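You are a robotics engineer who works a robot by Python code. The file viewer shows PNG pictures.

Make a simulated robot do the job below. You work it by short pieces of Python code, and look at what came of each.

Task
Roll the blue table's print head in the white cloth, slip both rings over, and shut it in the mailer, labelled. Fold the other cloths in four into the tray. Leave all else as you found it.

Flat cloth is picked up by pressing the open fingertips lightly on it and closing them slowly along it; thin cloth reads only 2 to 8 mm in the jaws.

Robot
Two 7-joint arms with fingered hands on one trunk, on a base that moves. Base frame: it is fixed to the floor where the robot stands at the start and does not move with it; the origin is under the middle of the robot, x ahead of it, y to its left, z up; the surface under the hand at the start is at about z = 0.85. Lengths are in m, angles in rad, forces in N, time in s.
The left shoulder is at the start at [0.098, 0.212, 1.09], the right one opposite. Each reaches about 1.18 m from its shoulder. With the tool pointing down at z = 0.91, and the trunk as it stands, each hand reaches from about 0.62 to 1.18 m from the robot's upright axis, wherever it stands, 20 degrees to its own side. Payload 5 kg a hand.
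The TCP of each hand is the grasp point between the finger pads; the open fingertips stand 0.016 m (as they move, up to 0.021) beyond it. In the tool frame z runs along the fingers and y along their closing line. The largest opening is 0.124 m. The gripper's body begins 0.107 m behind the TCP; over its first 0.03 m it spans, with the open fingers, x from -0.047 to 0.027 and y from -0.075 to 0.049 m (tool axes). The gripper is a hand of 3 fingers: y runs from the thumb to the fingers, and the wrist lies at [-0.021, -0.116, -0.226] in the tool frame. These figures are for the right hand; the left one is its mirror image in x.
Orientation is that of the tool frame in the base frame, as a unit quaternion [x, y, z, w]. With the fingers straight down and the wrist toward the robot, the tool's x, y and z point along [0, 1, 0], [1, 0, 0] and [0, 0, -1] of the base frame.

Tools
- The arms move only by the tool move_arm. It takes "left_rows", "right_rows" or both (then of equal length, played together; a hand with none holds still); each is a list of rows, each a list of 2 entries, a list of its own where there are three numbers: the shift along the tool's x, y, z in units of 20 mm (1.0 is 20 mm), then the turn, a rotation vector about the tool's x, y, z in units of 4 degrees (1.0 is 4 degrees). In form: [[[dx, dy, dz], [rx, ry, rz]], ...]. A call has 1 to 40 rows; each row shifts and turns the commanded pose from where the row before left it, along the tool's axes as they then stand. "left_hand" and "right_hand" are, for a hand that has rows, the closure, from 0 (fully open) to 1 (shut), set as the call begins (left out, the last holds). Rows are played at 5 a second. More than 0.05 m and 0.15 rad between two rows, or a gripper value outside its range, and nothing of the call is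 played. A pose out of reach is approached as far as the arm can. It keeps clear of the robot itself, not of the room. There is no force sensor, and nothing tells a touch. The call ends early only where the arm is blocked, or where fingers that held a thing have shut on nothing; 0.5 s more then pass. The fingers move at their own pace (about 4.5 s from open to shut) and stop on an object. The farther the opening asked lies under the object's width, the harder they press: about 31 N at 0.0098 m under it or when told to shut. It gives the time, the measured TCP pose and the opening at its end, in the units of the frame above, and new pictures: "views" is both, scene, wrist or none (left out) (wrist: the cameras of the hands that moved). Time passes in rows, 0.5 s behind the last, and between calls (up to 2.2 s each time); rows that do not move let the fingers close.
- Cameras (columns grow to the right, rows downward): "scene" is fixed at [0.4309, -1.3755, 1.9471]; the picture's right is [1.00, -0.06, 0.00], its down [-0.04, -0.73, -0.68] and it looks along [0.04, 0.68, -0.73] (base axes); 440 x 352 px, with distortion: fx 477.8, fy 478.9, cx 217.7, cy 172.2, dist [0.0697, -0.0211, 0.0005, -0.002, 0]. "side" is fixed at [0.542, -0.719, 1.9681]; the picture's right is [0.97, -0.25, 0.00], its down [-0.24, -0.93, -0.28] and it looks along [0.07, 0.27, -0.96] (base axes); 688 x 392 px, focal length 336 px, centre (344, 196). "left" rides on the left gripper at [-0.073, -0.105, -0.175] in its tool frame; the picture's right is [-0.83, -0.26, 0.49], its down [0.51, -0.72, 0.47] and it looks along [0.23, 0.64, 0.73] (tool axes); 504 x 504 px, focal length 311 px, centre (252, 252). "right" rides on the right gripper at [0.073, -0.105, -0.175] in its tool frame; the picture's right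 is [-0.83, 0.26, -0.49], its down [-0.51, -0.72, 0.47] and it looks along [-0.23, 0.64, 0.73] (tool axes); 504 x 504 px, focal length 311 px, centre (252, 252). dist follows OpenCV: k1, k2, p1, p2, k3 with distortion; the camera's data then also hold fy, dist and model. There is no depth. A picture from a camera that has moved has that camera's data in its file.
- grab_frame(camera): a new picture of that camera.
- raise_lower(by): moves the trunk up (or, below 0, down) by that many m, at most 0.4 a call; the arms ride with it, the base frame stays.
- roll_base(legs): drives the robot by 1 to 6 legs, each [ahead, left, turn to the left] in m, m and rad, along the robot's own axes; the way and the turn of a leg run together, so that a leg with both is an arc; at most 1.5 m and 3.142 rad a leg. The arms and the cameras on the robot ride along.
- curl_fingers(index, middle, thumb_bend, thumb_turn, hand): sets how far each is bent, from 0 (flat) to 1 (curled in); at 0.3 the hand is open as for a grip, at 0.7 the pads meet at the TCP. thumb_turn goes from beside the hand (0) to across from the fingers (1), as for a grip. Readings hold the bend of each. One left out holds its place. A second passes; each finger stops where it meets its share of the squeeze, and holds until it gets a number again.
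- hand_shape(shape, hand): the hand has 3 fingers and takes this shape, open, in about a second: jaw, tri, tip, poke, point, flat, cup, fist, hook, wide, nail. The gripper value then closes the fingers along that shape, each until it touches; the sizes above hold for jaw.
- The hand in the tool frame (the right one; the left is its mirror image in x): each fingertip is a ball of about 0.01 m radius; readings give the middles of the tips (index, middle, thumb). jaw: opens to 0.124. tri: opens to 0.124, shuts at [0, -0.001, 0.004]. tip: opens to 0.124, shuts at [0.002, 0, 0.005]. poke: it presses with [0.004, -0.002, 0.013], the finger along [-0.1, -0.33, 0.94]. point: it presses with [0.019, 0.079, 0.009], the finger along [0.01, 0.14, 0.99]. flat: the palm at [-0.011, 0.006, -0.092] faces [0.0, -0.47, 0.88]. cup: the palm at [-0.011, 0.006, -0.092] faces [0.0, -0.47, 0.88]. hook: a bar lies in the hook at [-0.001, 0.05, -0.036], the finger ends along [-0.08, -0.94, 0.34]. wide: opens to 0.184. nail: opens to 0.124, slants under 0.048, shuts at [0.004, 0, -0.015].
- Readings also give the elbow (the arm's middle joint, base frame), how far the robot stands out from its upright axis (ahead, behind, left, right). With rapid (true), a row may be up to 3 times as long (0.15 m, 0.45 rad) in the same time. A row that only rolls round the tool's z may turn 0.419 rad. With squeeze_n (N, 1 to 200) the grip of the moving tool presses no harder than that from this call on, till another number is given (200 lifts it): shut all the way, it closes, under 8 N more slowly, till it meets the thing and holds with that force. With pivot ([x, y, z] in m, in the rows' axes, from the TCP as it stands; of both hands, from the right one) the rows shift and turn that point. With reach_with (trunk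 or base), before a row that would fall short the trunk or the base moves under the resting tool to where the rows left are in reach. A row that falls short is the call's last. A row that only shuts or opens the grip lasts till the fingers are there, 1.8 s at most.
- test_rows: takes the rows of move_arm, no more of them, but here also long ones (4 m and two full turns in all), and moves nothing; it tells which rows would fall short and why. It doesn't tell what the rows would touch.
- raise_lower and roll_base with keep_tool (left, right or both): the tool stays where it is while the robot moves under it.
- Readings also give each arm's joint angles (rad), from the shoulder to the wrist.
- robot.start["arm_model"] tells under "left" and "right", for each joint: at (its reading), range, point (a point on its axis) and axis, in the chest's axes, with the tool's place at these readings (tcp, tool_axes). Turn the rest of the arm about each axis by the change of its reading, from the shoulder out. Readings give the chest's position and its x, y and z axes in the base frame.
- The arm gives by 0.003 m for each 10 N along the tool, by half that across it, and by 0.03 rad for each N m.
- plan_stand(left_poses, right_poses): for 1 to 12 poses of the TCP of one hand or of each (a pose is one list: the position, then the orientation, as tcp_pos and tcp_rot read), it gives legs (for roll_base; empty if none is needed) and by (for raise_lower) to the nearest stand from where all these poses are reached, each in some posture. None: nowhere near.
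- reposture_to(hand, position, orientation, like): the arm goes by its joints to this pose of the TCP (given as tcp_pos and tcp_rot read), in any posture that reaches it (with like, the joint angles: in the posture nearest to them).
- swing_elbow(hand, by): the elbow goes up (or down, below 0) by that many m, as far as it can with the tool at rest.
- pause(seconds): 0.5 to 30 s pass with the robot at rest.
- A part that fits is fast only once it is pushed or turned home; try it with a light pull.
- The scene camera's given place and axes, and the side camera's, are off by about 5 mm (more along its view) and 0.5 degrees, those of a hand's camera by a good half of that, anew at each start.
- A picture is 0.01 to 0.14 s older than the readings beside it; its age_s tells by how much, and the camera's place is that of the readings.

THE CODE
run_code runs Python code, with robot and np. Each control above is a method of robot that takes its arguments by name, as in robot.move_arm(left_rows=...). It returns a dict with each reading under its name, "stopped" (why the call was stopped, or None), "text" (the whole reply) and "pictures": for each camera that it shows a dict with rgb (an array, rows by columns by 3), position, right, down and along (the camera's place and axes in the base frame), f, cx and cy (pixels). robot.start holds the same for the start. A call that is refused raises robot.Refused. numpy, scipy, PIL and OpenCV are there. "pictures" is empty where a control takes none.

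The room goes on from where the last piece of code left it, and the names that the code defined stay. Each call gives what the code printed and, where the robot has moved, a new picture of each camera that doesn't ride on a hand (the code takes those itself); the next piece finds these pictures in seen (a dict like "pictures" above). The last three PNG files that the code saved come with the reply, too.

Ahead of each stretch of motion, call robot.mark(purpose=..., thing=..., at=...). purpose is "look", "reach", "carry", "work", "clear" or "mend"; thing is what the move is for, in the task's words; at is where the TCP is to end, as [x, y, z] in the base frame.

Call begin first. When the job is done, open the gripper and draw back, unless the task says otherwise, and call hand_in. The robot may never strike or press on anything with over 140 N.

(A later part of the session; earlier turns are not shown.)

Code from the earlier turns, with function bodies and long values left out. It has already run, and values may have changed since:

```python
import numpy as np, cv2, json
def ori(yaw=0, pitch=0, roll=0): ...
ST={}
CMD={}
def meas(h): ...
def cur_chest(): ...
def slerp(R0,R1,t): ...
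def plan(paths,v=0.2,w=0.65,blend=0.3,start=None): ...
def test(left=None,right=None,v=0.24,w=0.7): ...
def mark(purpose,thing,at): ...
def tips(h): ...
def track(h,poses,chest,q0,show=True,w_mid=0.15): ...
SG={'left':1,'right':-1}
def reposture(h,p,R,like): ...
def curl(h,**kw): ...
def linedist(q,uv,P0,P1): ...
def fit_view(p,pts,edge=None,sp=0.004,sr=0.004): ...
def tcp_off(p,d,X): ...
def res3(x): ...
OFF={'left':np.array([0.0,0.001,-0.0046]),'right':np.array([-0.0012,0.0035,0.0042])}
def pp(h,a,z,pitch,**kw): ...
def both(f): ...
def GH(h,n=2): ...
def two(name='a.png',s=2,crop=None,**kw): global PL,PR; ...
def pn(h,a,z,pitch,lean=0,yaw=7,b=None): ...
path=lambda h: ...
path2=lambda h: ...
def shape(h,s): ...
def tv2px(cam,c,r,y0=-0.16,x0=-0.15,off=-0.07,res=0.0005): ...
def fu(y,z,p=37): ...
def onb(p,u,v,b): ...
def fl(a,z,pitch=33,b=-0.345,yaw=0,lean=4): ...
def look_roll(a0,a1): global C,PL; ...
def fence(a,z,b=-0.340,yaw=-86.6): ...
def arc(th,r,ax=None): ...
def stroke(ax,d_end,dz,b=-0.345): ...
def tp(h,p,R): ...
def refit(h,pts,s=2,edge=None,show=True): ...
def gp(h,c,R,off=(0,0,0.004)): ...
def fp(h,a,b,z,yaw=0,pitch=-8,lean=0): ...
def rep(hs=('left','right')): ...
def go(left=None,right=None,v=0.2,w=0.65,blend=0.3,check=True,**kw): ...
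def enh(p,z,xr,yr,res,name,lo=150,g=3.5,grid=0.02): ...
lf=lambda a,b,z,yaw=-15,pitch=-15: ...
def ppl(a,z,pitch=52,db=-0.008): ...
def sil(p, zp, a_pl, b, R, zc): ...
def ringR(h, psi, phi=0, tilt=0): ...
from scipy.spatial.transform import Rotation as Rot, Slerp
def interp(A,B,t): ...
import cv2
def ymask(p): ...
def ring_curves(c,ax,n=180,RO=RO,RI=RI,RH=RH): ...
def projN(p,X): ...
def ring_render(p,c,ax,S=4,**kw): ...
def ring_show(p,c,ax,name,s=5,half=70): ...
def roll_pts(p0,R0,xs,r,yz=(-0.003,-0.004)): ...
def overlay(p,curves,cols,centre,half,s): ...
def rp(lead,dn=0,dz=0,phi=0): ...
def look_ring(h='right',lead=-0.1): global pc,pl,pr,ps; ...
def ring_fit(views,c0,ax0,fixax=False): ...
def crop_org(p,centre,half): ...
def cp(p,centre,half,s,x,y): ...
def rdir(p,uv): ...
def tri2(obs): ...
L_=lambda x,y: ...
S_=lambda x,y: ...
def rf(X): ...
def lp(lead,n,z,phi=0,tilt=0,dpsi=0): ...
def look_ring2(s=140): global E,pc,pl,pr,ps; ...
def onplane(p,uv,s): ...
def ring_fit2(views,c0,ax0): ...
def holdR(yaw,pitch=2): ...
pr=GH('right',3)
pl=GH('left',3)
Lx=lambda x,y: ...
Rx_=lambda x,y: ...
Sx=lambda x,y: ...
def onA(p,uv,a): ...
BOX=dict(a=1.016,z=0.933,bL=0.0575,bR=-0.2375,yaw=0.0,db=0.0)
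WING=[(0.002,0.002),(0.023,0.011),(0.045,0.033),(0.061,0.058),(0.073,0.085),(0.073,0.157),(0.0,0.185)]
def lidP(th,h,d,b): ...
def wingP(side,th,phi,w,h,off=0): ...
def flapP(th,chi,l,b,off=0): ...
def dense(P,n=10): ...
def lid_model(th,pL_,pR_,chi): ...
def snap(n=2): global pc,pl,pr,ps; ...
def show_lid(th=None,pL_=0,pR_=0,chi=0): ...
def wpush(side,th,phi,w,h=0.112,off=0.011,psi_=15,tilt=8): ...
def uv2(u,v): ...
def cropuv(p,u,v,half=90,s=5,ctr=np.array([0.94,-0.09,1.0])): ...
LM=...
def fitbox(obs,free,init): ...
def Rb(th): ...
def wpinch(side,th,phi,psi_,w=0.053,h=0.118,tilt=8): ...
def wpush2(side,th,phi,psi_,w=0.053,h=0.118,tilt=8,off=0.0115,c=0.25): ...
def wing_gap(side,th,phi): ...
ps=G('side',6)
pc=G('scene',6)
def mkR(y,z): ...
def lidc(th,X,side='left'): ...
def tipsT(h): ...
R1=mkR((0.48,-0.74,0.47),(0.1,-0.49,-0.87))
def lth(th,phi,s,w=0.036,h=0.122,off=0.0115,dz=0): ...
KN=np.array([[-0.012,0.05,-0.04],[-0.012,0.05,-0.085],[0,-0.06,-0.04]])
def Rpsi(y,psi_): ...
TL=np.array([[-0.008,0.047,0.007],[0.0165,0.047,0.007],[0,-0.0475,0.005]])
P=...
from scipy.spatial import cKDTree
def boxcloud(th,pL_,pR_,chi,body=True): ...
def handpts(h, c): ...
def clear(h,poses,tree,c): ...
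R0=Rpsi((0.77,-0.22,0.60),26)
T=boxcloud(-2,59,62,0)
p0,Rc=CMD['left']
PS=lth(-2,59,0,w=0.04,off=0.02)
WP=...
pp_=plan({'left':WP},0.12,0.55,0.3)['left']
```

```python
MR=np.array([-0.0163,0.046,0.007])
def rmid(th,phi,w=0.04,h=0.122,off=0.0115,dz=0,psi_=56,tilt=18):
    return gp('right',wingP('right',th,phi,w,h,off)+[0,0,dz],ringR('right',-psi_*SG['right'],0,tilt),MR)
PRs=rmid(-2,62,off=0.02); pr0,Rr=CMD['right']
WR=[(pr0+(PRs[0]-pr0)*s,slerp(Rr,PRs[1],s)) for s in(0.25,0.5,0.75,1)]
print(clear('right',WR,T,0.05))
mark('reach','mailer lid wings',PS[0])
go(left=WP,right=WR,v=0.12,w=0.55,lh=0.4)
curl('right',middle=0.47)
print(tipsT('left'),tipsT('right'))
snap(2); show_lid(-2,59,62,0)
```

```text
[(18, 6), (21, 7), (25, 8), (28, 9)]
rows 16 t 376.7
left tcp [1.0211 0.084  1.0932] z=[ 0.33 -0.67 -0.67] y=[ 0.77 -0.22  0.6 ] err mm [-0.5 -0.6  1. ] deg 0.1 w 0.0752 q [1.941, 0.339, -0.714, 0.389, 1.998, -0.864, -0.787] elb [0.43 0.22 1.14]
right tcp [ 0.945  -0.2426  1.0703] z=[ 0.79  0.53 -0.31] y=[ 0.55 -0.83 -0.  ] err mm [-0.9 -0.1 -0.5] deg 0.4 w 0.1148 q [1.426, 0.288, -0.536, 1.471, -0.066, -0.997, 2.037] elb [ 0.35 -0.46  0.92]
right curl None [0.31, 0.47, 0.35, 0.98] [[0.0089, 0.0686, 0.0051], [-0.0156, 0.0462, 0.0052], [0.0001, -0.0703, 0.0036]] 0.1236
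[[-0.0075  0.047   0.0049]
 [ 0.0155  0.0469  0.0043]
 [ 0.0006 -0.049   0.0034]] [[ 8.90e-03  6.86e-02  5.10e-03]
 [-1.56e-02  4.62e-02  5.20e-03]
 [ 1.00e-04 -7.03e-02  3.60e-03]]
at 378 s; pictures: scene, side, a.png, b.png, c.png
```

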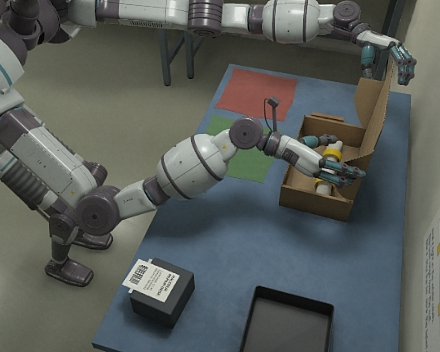

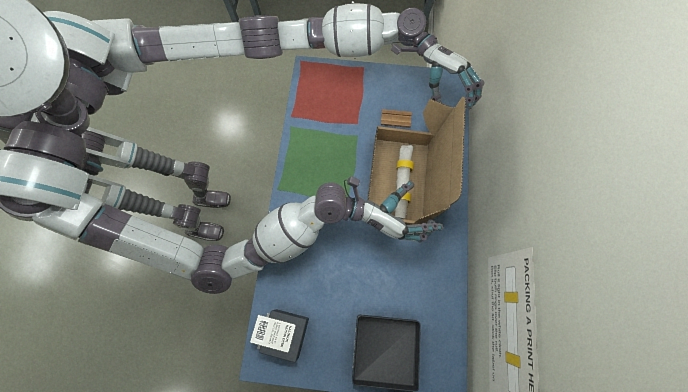

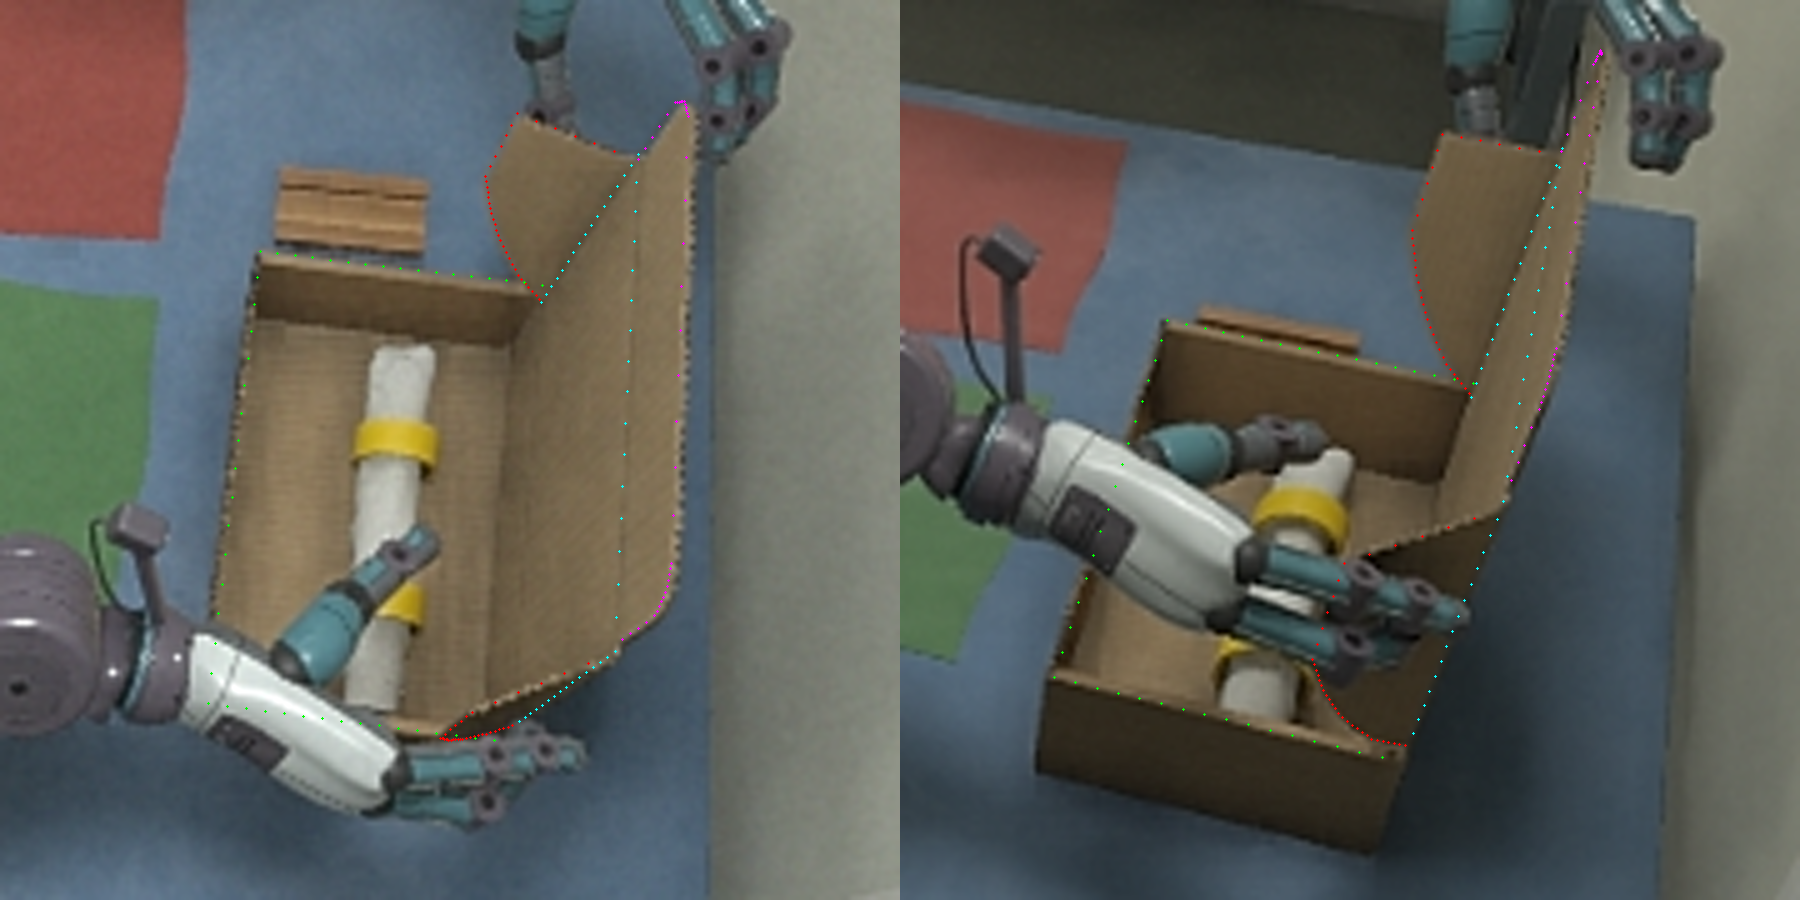

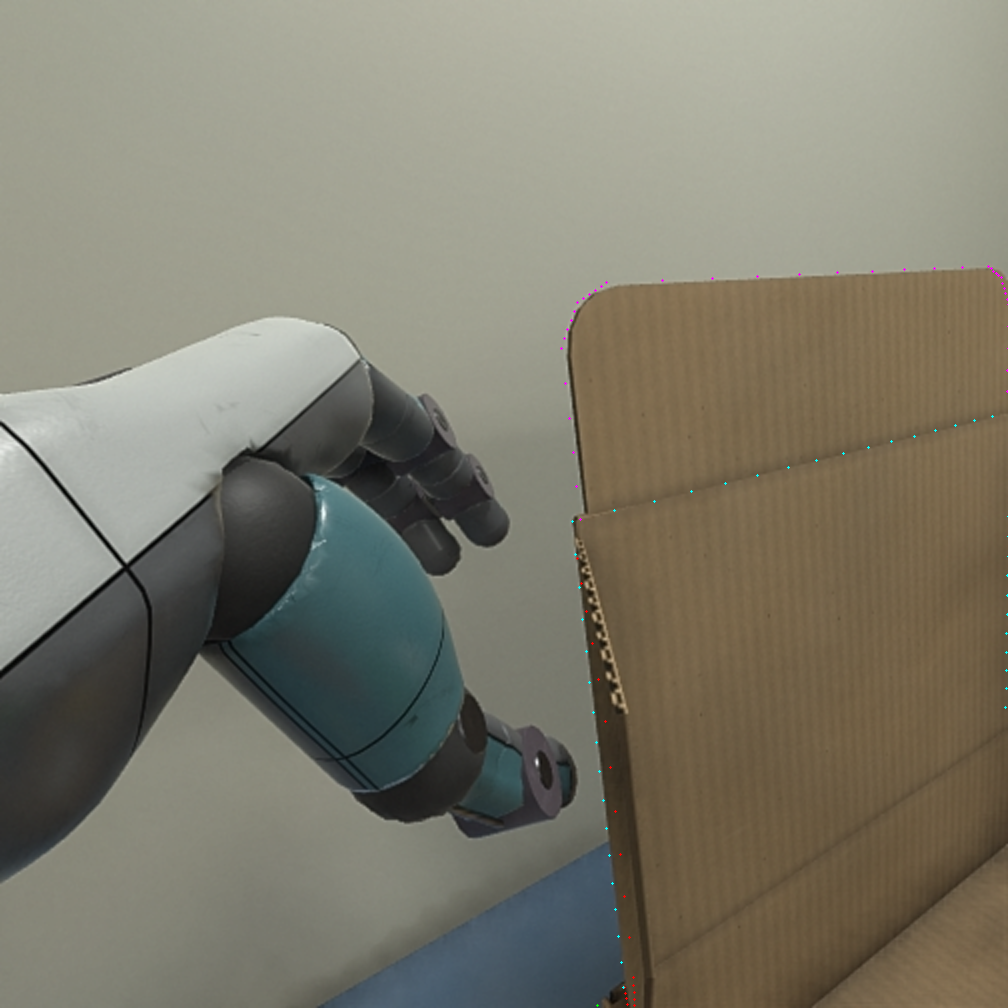

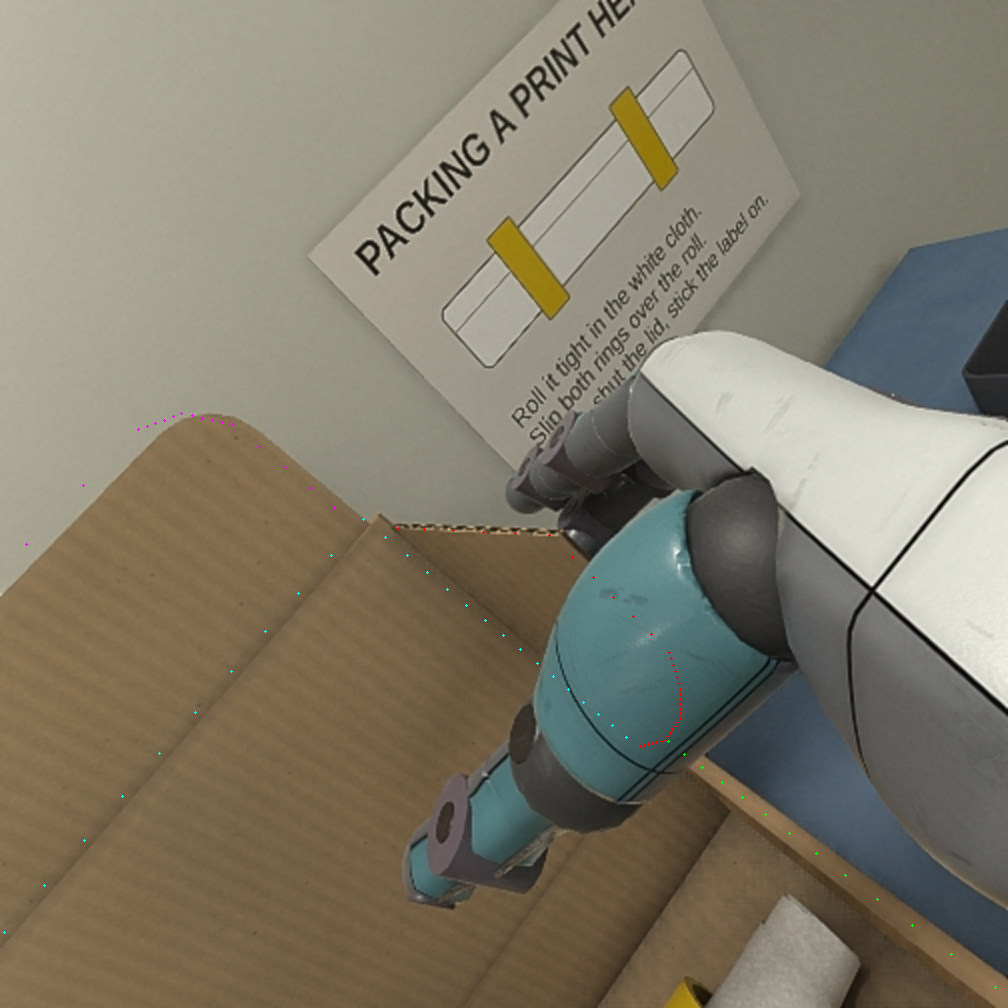

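```python
TL=np.array(tipsT('left')); MR=np.array([-0.0156,0.0462,0.0052])
SS={-2:0,-1:0,0:0,1:0,8:0.18,16:0.45,25:0.72,33:0.9,40:1,47:1,53:1}
def both(th,phi,dz): return lth(th,phi,SS[th],w=0.04,dz=dz*0.5), rmid(th,phi,dz=dz)
for th in(25,40,53):
    T=boxcloud(th,103,103,0); l,r_=both(th,103,-0.002)
    Pn,rr=handpts('right',0.05); X=r_[0]+OFF['right']+Pn@r_[1].T; d=T.query(X)[0]-rr
    print(th,'left',clear('left',[l],T,0.4),'right thumb/body',np.round(d[24:]*1000).astype(int))
seq=[both(-2,64,0),both(-1,82,0),both(1,103,0),both(8,103,-0.002),both(16,103,-0.003),both(25,103,-0.003)]
test(left=[s[0] for s in seq]+[both(t,103,-0.003)[0] for t in(33,40,47,53)],right=[s[1] for s in seq]+[both(t,103,-0.003)[1] for t in(33,40,47,53)])
mark('work','mailer lid',seq[-1][1][0])
go(left=[s[0] for s in seq],right=[s[1] for s in seq],v=0.04,w=0.3)
snap(1); show_lid(25,103,103,0)
```

```text
25 left [(-2, 24)] right thumb/body [ 70  70  69  70  70  68  66  65  57  60  65  72  54  74  99 144 176 159]
40 left [(-2, 24)] right thumb/body [ 69  69  69  69  69  67  66  65  57  60  65  73  53  75  99 135 170 121]
53 left [(-2, 24)] right thumb/body [ 41  42  43  45  48  51  54  58  54  61  64  66  50  60  72 101 137  93]
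test(6 rows, step 1): every row is in reach
left fingertips at the last pose, as now bent (base frame): [[0.858, -0.338, 1.023], [0.881, -0.334, 1.019], [0.847, -0.253, 0.977]]
right fingertips at the last pose, as now bent (base frame): [[0.746, -0.553, 0.991], [0.733, -0.532, 0.967], [0.708, -0.419, 0.983]]
rows 16 t 381.6
left tcp [0.9434 0.0291 1.0606] z=[ 0.15 -0.56 -0.82] y=[ 0.59 -0.62  0.53] err mm [-0.5 -0.3  2.7] deg 0.0 w 0.067 q [1.899, 0.401, -0.827, 0.623, 1.972, -1.089, -0.89] elb [0.42 0.25 1.12]
right tcp [ 0.8797 -0.206   1.0373] z=[ 0.79  0.53 -0.31] y=[ 0.56 -0.83  0.  ] err mm [-0.8 -0.5  0.6] deg 0.2 w 0.1236 q [1.307, 0.293, -0.562, 1.66, -0.15, -1.087, 2.093] elb [ 0.32 -0.46  0.87]
at 382 s; pictures: scene, side, a.png, b.png, c.png
```

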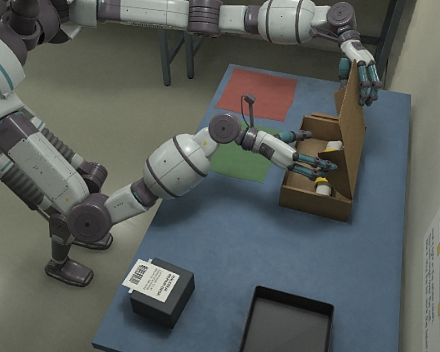

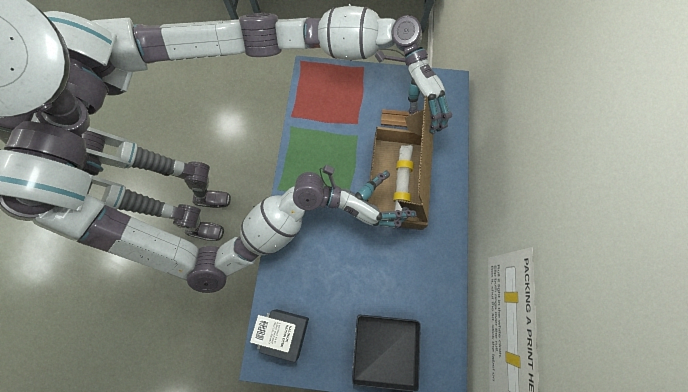

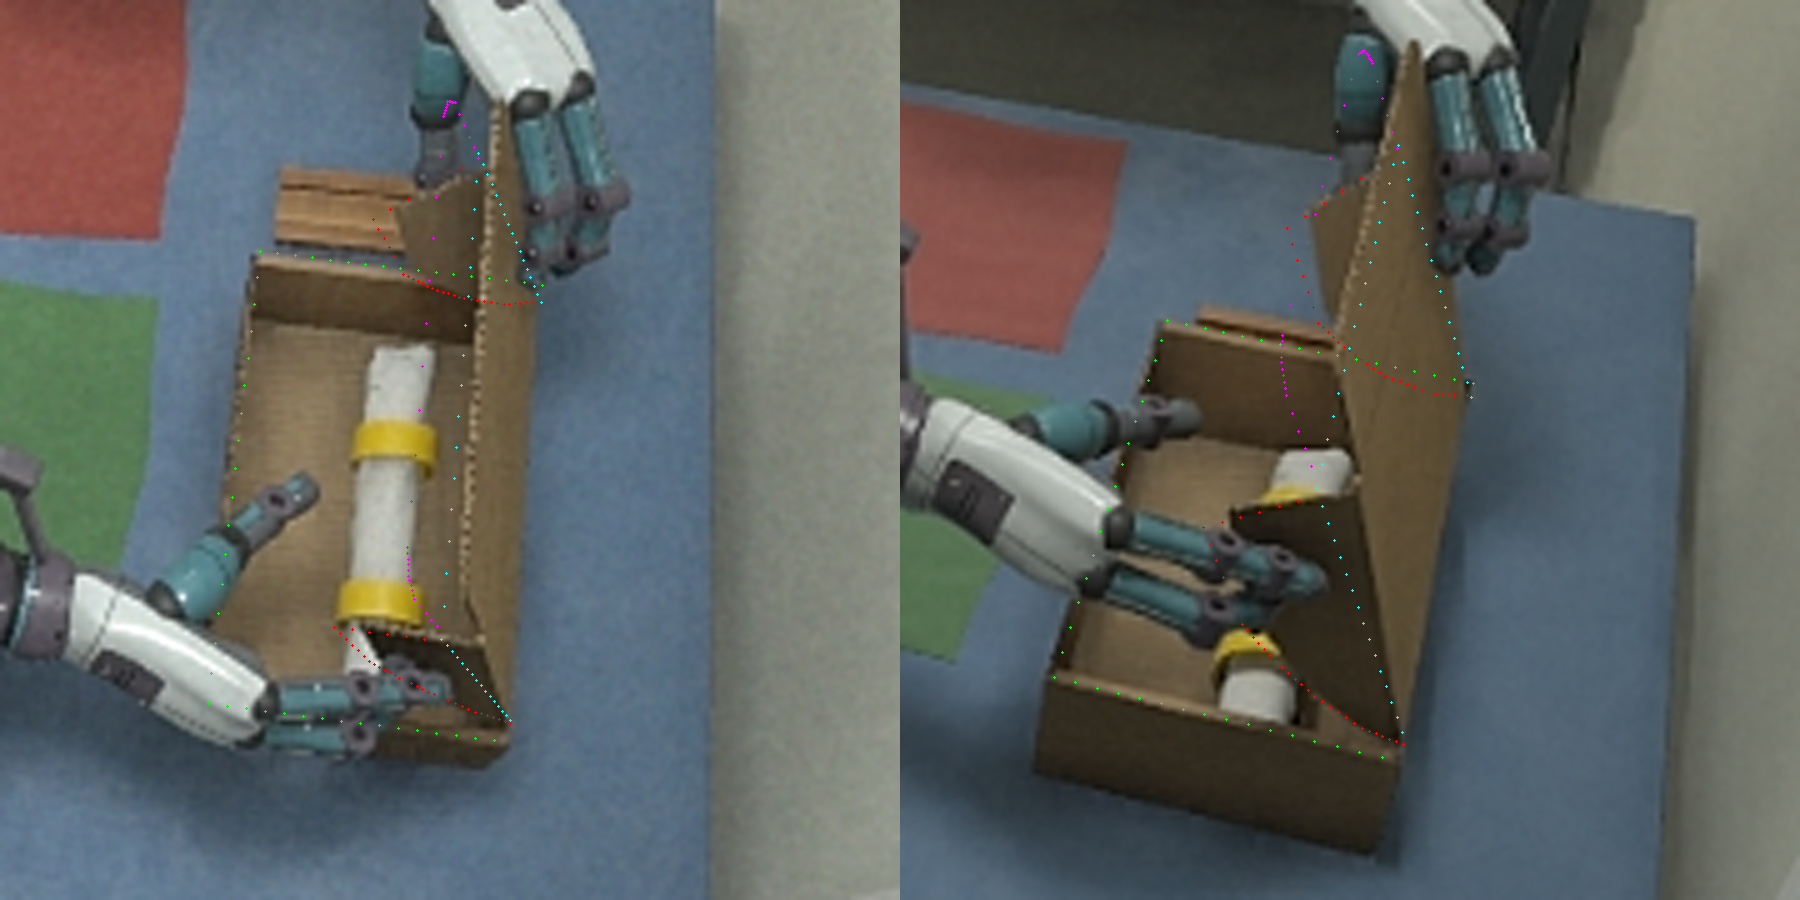

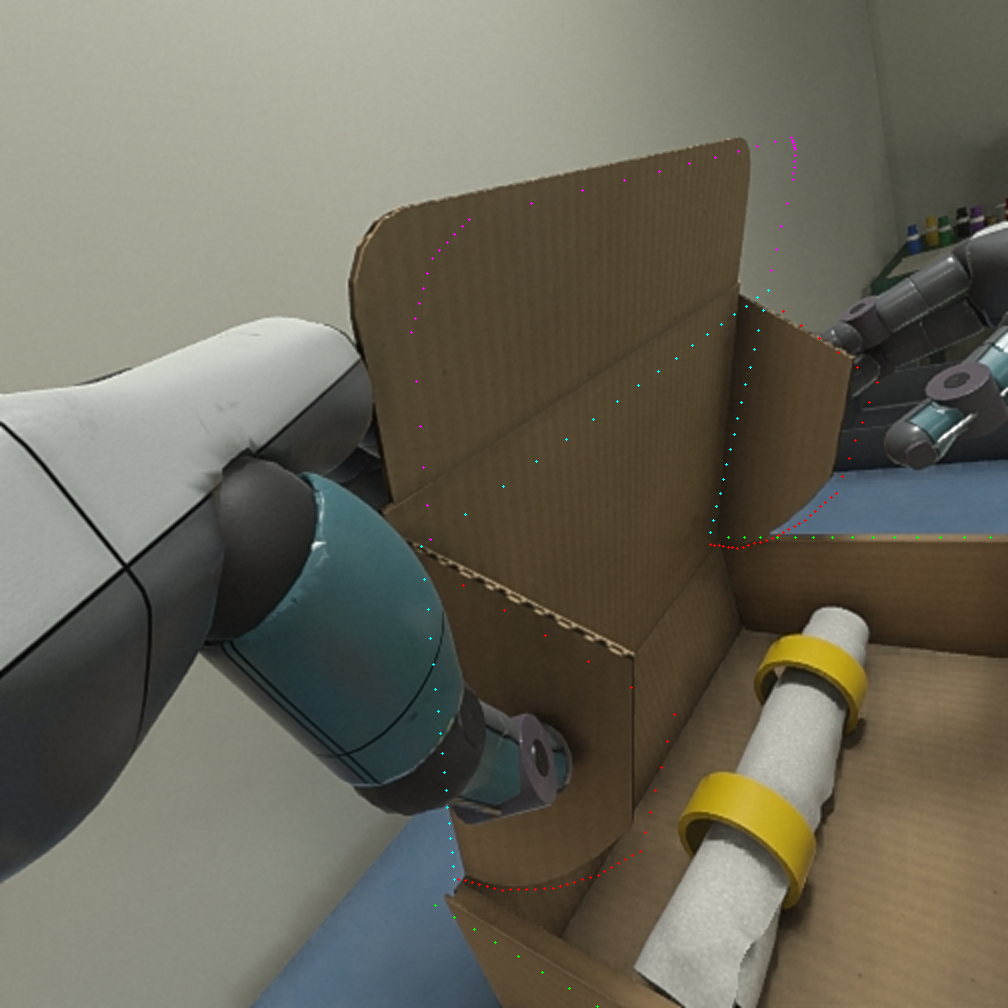

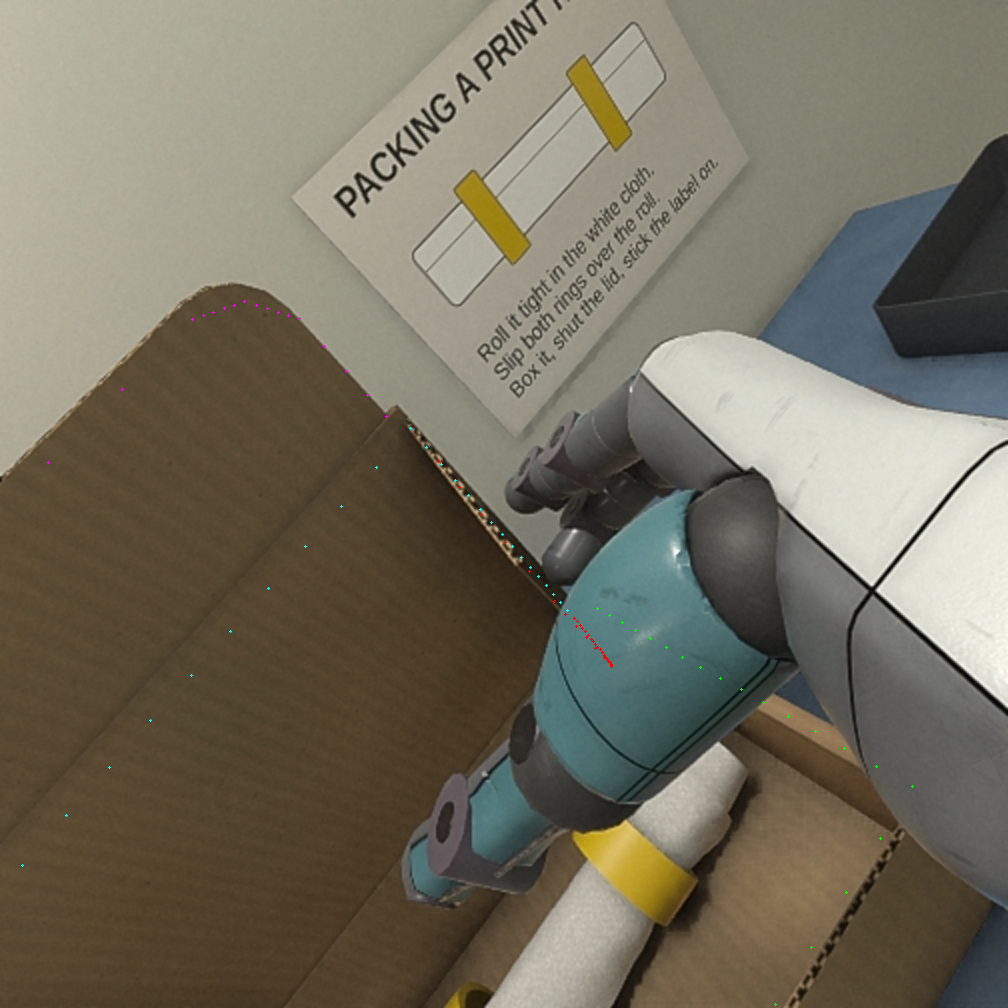

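```python
print(tipsT('left'))
SS[56]=1
seq=[both(t,102,-0.002) for t in(33,40,47,56)]
mark('work','mailer lid',seq[-1][1][0])
go(left=[s[0] for s in seq],right=[s[1] for s in seq],v=0.04,w=0.3)
snap(1); show_lid(53,100,100,0); print(tipsT('left'))
```

```text
[[-0.008   0.0424  0.0046]
 [ 0.0149  0.0423  0.0053]
 [ 0.0004 -0.0437  0.0039]]
rows 11 t 384.5
left tcp [0.9031 0.0242 1.0004] z=[ 0.11 -0.49 -0.87] y=[ 0.48 -0.74  0.47] err mm [-0.7 -0.5  3.9] deg 0.4 w 0.0708 q [1.822, 0.452, -0.867, 0.749, 1.976, -1.14, -0.976] elb [0.41 0.27 1.08]
right tcp [ 0.8446 -0.2064  0.9784] z=[ 0.79  0.53 -0.31] y=[ 0.56 -0.83  0.  ] err mm [-0.7 -1.1 -0.1] deg 0.2 w 0.1236 q [1.192, 0.319, -0.576, 1.728, -0.222, -1.061, 2.149] elb [ 0.28 -0.47  0.84]
[[-9.500000e-03  4.460000e-02  4.300000e-03]
 [ 1.490000e-02  4.230000e-02  5.300000e-03]
 [-3.331208e-17 -4.680000e-02  4.000000e-03]]
at 385 s; pictures: scene, side, a.png, b.png, c.png
```

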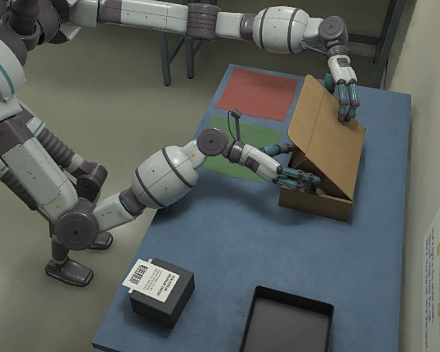

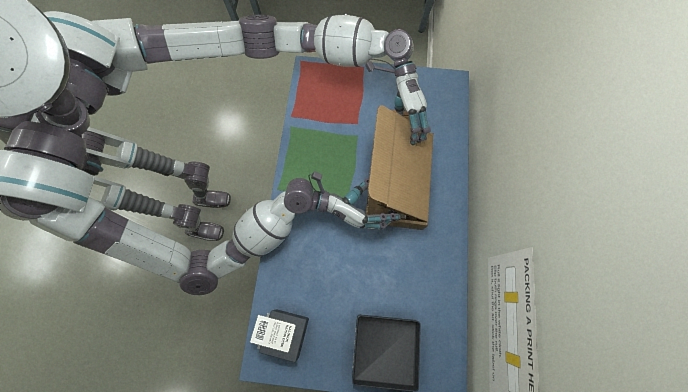

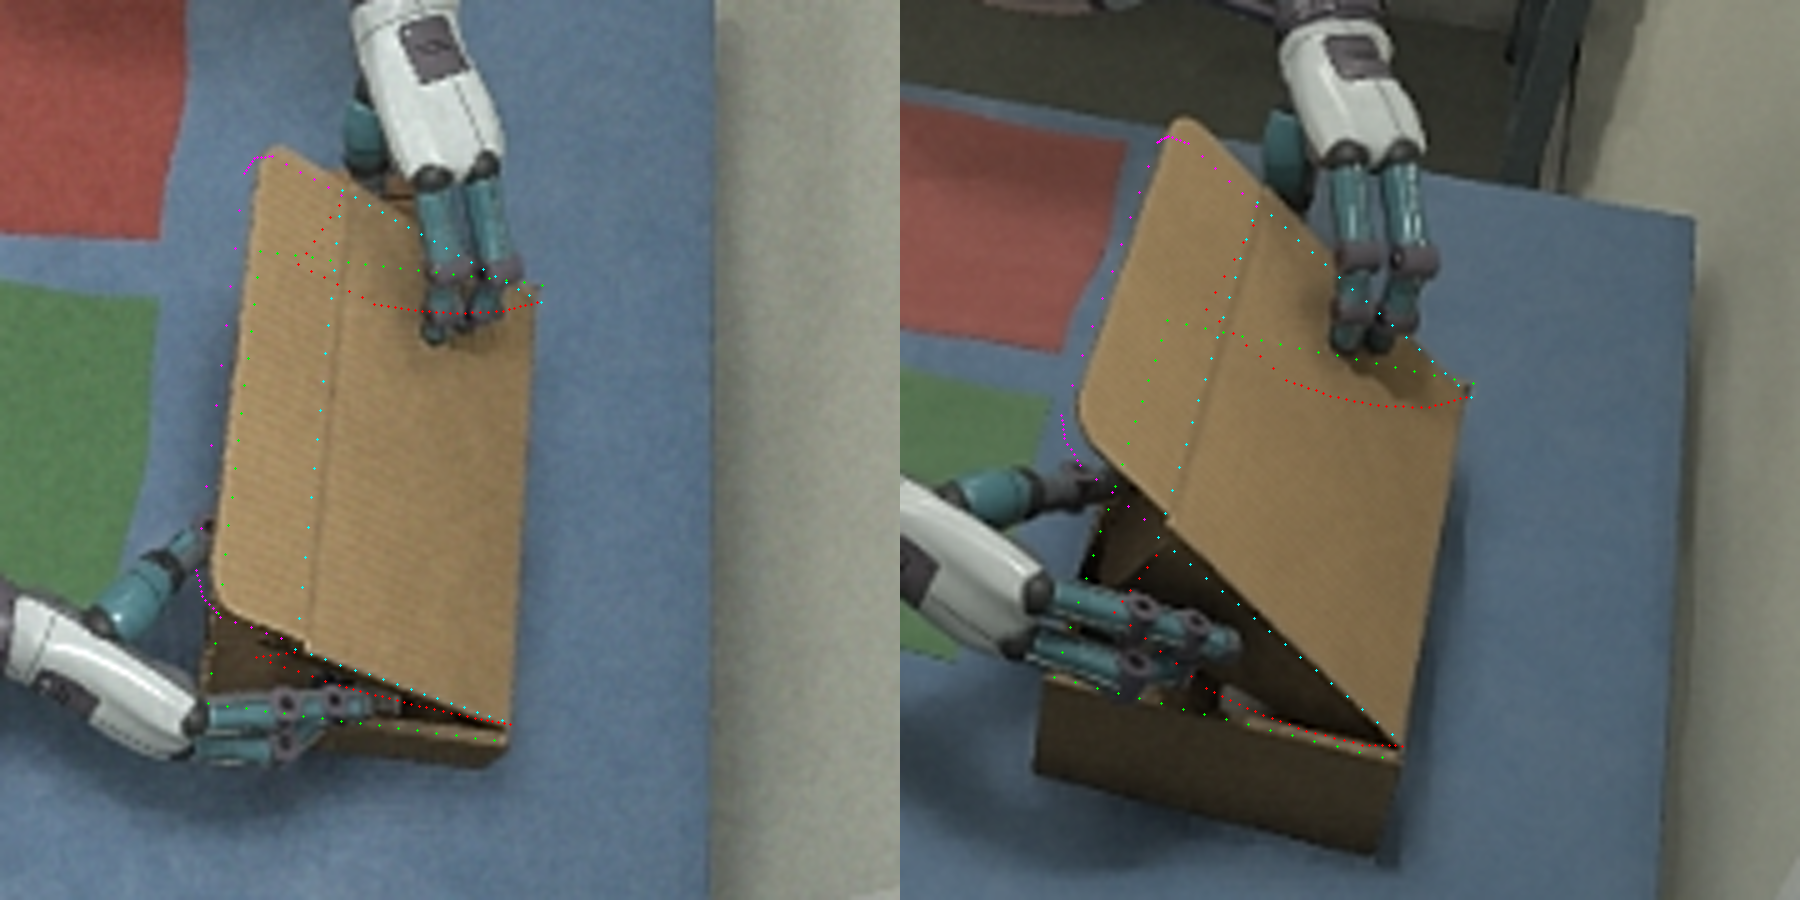

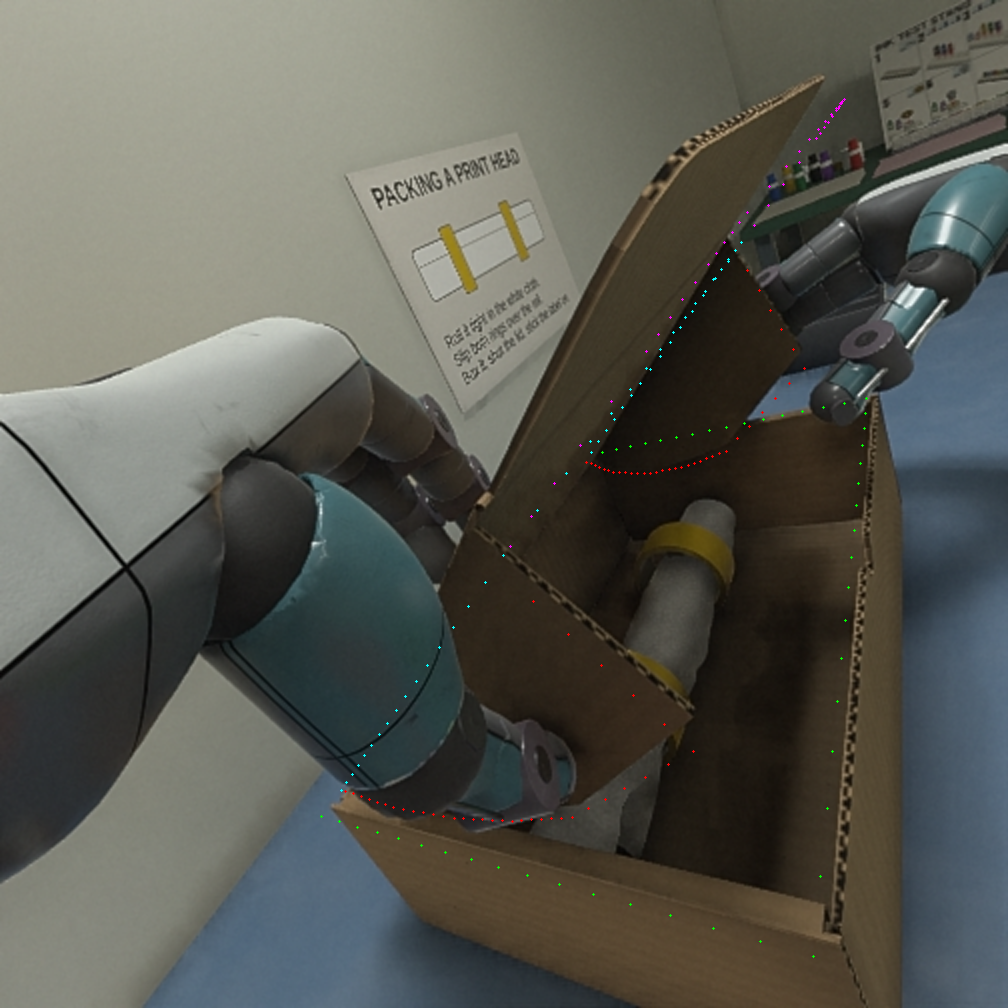

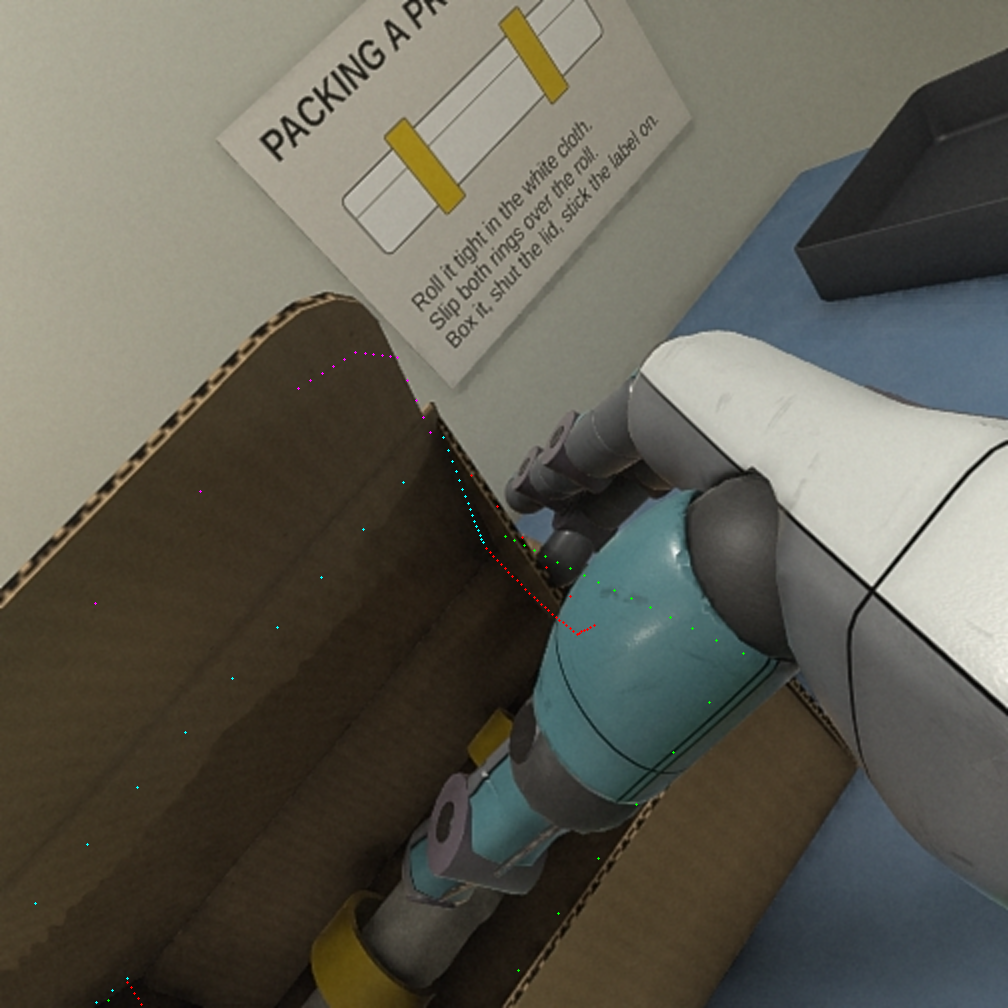

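```python
LM['oL']=lambda s:lidP(90,-0.002,-0.002,0.0706); LM['oR']=lambda s:lidP(90,-0.002,-0.002,-0.249); LM['bR']=lambda s:lidP(90,0.193,0.085,-0.249); LM['bRr']=lambda s:lidP(90,-0.002,0.085,-0.249)
obs=[(ps,'lL',cropuv(ps,345,176)),(ps,'lR',cropuv(ps,306,651)),(pc,'lL',cropuv(pc,1266-900,187)),(pc,'lR',cropuv(pc,1167-900,520)),(pc,'bR',cropuv(pc,1035-900,770)),(pc,'bRr',cropuv(pc,1375-900,852)),(pc,'oR',cropuv(pc,1399-900,765)),(ps,'oR',cropuv(ps,508,745)),(pc,'oL',cropuv(pc,1470-900,383))]
f=fitbox(obs,['a','db','yaw','th'],dict(th=50))
obsL=[(pl,'lL',uv2(485,497)),(pl,'lR',uv2(729,238)),(pl,'cL',uv2(838,937)),(pl,'oL',uv2(334,808))]
f2=fitbox(obsL,['a','db','z','th'],dict(th=50))
f3=fitbox([(pr,'lR',uv2(432,405))],['db','th'],dict(th=50))
print(np.round(lidc(f['th'],np.array(tips('left'))+OFF['left']),4)); print(BOX,OFF)
```

```text
{'a': np.float64(0.9967), 'db': np.float64(-0.0029), 'yaw': np.float64(-1.3117), 'th': np.float64(48.8457)} res mm [ 2.9  3.6 -0.4 -2.8 -0.3  1.3  1.1  2.6 -1.5  0.8 -3.3  2.3  1.  -3.1
  1.3 -2.3 -0.9 -2. ]
{'a': np.float64(0.998), 'db': np.float64(-0.0103), 'z': np.float64(0.9277), 'th': np.float64(48.2278)} res mm [-0.4  4.3 -0.3 -3.6 -1.1 -0.2  1.7 -0.5]
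{'db': np.float64(-0.0091), 'th': np.float64(50.0881)} res mm [0. 0.]
[[ 0.1192 -0.0043 -0.071 ]
 [ 0.1004 -0.0131 -0.0579]
 [ 0.1181  0.0538  0.0002]]
{'a': 1.0015, 'z': 0.933, 'bL': 0.0575, 'bR': -0.2375, 'yaw': -1.5, 'db': -0.003} {'left': array([ 0.    ,  0.001 , -0.0046]), 'right': array([0.002 , 0.0034, 0.0027])}
at 385 s; pictures: none, as the robot has not moved
```

```python
BOX.update(a=0.9975,db=-0.003,yaw=-1.3)
FR=np.array([-0.0035,0.041,0.005])
def rflap(th,chi,l,pitch,off=0.0115,b=-0.035):
    return gp('right',flapP(th,chi,l,b,off),ori(BOX['yaw'],pitch,0),FR)
pL0,RL0=CMD['left']; IL=np.array([-0.0088,0.0435,0.0045]); I0=pL0+RL0@IL
def lidx(th,gam,th0=48.8,hh=0.119,db=0,dz=0):
    R=Rot.from_rotvec([np.radians(gam),0,0]).as_matrix()@RL0
    c=I0+lidP(th,hh,-0.0115,0)-lidP(th0,0.119,-0.0115,0)+[0,-0.008*np.radians(gam)+db,dz]
    return c-R@IL,R
p0,Rc=CMD['right']; PF=rflap(48.8,0,0.070,42,off=0.026)
WR=[(p0+[-0.014,-0.016,0.004],Rc),(np.array([0.762,-0.205,1.012]),slerp(Rc,PF[1],0.15)),(np.array([0.722,-0.13,1.09]),slerp(Rc,PF[1],0.62)),(PF[0]+[-0.025,-0.015,0.01],slerp(Rc,PF[1],0.95)),PF]
WL=[lidx(48.8,g) for g in(9,20,24,24,24)]
T=boxcloud(48.8,90,90,0)
pp_=plan({'right':WR,'left':WL},0.12,0.55,0.3)
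print(clear('right',pp_['right'],T,[min(0.5,0.05+0.045*i) for i in range(len(pp_['right']))]))
FS=[(48.8,0,0.070,42),(48.8,30,0.065,46),(49,60,0.060,50),(50,90,0.055,53),(54,110,0.051,55),(68,110,0.049,55)]
track('right',WR+[rflap(*s) for s in FS],cur_chest(),q0=ST['right_joint angles'])
for s in FS: print(s,clear('right',[rflap(*s)],boxcloud(s[0],90,90,s[1]),0.5),np.round(rflap(*s)[0],3))
r=test(left=WL+[lidx(s[0],24) for s in FS],right=WR+[rflap(*s) for s in FS])
```

```text
[(9, 0), (14, 0), (12, 0), (4, 0), (16, 0), (31, 12), (32, 0), (25, 4), (19, 2), (17, 0), (21, 0), (22, 0), (16, 12), (10, 12), (8, 12), (9, 12), (12, 12), (15, 12)]
r [ 0.83 -0.22  0.98] err 0.000 q [ 1.15  0.33 -0.53  1.78 -0.2  -1.07  2.1 ] marg 0.73 j2 elb [ 0.26 -0.48  0.83] wr [ 0.58 -0.25  1.03]
r [ 0.76 -0.2   1.01] err 0.000 q [ 1.13  0.36 -0.55  1.98 -0.21 -1.22  1.9 ] marg 0.53 j4 elb [ 0.25 -0.49  0.82] wr [ 0.52 -0.23  1.07]
r [ 0.72 -0.13  1.09] err 0.000 q [ 1.38  0.34 -0.75  2.05 -0.16 -1.48  1.36] marg 0.46 j4 elb [ 0.33 -0.48  0.9 ] wr [ 0.48 -0.16  1.17]
r [ 0.76 -0.05  1.11] err 0.000 q [ 1.59  0.24 -0.93  1.84 -0.14 -1.48  1.04] marg 0.52 j6 elb [ 0.39 -0.43  0.97] wr [ 0.52 -0.07  1.2 ]
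r [ 0.78 -0.03  1.1 ] err 0.000 q [ 1.62  0.21 -0.97  1.75 -0.14 -1.43  1.  ] marg 0.58 j6 elb [ 0.4  -0.41  0.98] wr [ 0.55 -0.05  1.19]
r [ 0.78 -0.03  1.09] err 0.000 q [ 1.6   0.22 -0.97  1.78 -0.15 -1.44  1.01] marg 0.57 j6 elb [ 0.4  -0.42  0.97] wr [ 0.54 -0.05  1.18]
r [ 0.76 -0.03  1.05] err 0.000 q [ 1.53  0.25 -1.02  1.82 -0.28 -1.4   1.07] marg 0.60 j6 elb [ 0.38 -0.43  0.94] wr [ 0.52 -0.05  1.13]
r [ 0.76 -0.03  1.02] err 0.000 q [ 1.47  0.26 -1.05  1.81 -0.41 -1.33  1.14] marg 0.66 j2 elb [ 0.36 -0.43  0.92] wr [ 0.52 -0.05  1.07]
r [ 0.78 -0.03  0.99] err 0.000 q [ 1.43  0.26 -1.07  1.75 -0.51 -1.25  1.21] marg 0.66 j2 elb [ 0.35 -0.43  0.9 ] wr [ 0.53 -0.05  1.03]
r [ 0.79 -0.03  0.97] err 0.000 q [ 1.41  0.26 -1.08  1.7  -0.59 -1.19  1.27] marg 0.66 j2 elb [ 0.34 -0.43  0.89] wr [ 0.54 -0.05  1.  ]
r [ 0.78 -0.03  0.92] err 0.000 q [ 1.34  0.26 -1.09  1.68 -0.66 -1.16  1.31] marg 0.66 j2 elb [ 0.32 -0.43  0.87] wr [ 0.53 -0.05  0.96]
(48.8, 0, 0.07, 42) [(0, 12)] [ 0.775 -0.033  1.086]
(48.8, 30, 0.065, 46) [(0, 0)] [ 0.76  -0.033  1.053]
(49, 60, 0.06, 50) [(0, 0)] [ 0.763 -0.033  1.018]
(50, 90, 0.055, 53) [(0, 0)] [ 0.779 -0.033  0.988]
(54, 110, 0.051, 55) [(0, 0)] [ 0.79  -0.033  0.965]
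(68, 110, 0.049, 55) [(0, 0)] [ 0.78  -0.033  0.922]
test(16 rows, step 1): every row is in reach
left fingertips at the last pose, as now bent (base frame): [[0.831, -0.329, 0.983], [0.855, -0.323, 0.984], [0.827, -0.237, 0.973]]
right fingertips at the last pose, as now bent (base frame): [[0.763, -0.311, 0.976], [0.743, -0.327, 0.956], [0.684, -0.289, 0.863]]
at 385 s; pictures: scene, side
```

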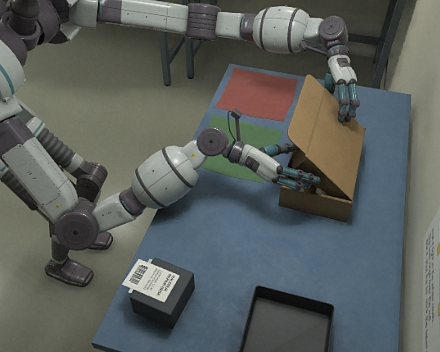

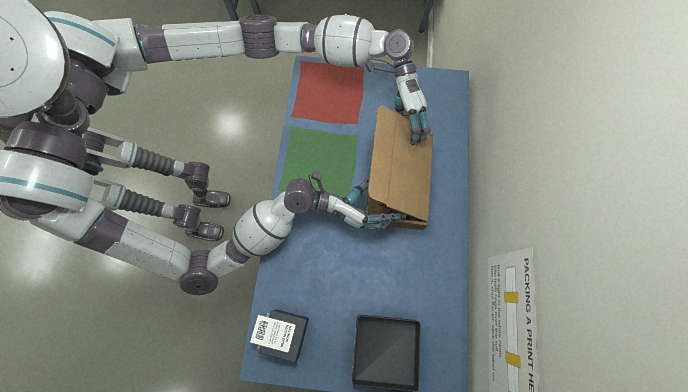

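```python
WR=[(p0+[-0.016,-0.021,0.004],Rc),(np.array([0.758,-0.212,1.012]),slerp(Rc,PF[1],0.15)),(np.array([0.722,-0.13,1.095]),slerp(Rc,PF[1],0.62)),(PF[0]+[-0.025,-0.015,0.014],slerp(Rc,PF[1],0.95)),PF]
mark('reach','mailer tuck flap',PF[0])
go(left=WL,right=WR,v=[0.05,0.12,0.14,0.14,0.08],w=0.55,rh=0.5)
snap(1); show_lid(49,90,90,0); print(tipsT('left'),tipsT('right'))
```

```text
rows 20 t 389.3
left tcp [0.9037 0.0251 1.0155] z=[ 0.11 -0.09 -0.99] y=[ 0.48 -0.87  0.13] err mm [-0.1 -0.3  1.8] deg 0.4 w 0.071 q [1.976, 0.438, -1.082, 0.817, 1.691, -1.192, -0.812] elb [0.42 0.26 1.14]
right tcp [ 0.7847 -0.0336  1.0972] z=[ 0.67 -0.02 -0.74] y=[ 0.74 -0.02  0.67] err mm [ 0.2 -0.5 -0.2] deg 0.2 w 0.0622 q [1.724, 0.272, -1.094, 1.756, -0.065, -1.443, 1.126] elb [ 0.41 -0.44  1.02]
[[-8.10000000e-03  4.51000000e-02  5.30000000e-03]
 [ 1.49000000e-02  4.23000000e-02  5.30000000e-03]
 [ 7.47270055e-18 -4.68000000e-02  4.00000000e-03]] [[ 0.008   0.0411  0.0049]
 [-0.0151  0.0411  0.0044]
 [ 0.0004 -0.0417  0.0031]]
at 389 s; pictures: scene, side, a.png, b.png, c.png
```

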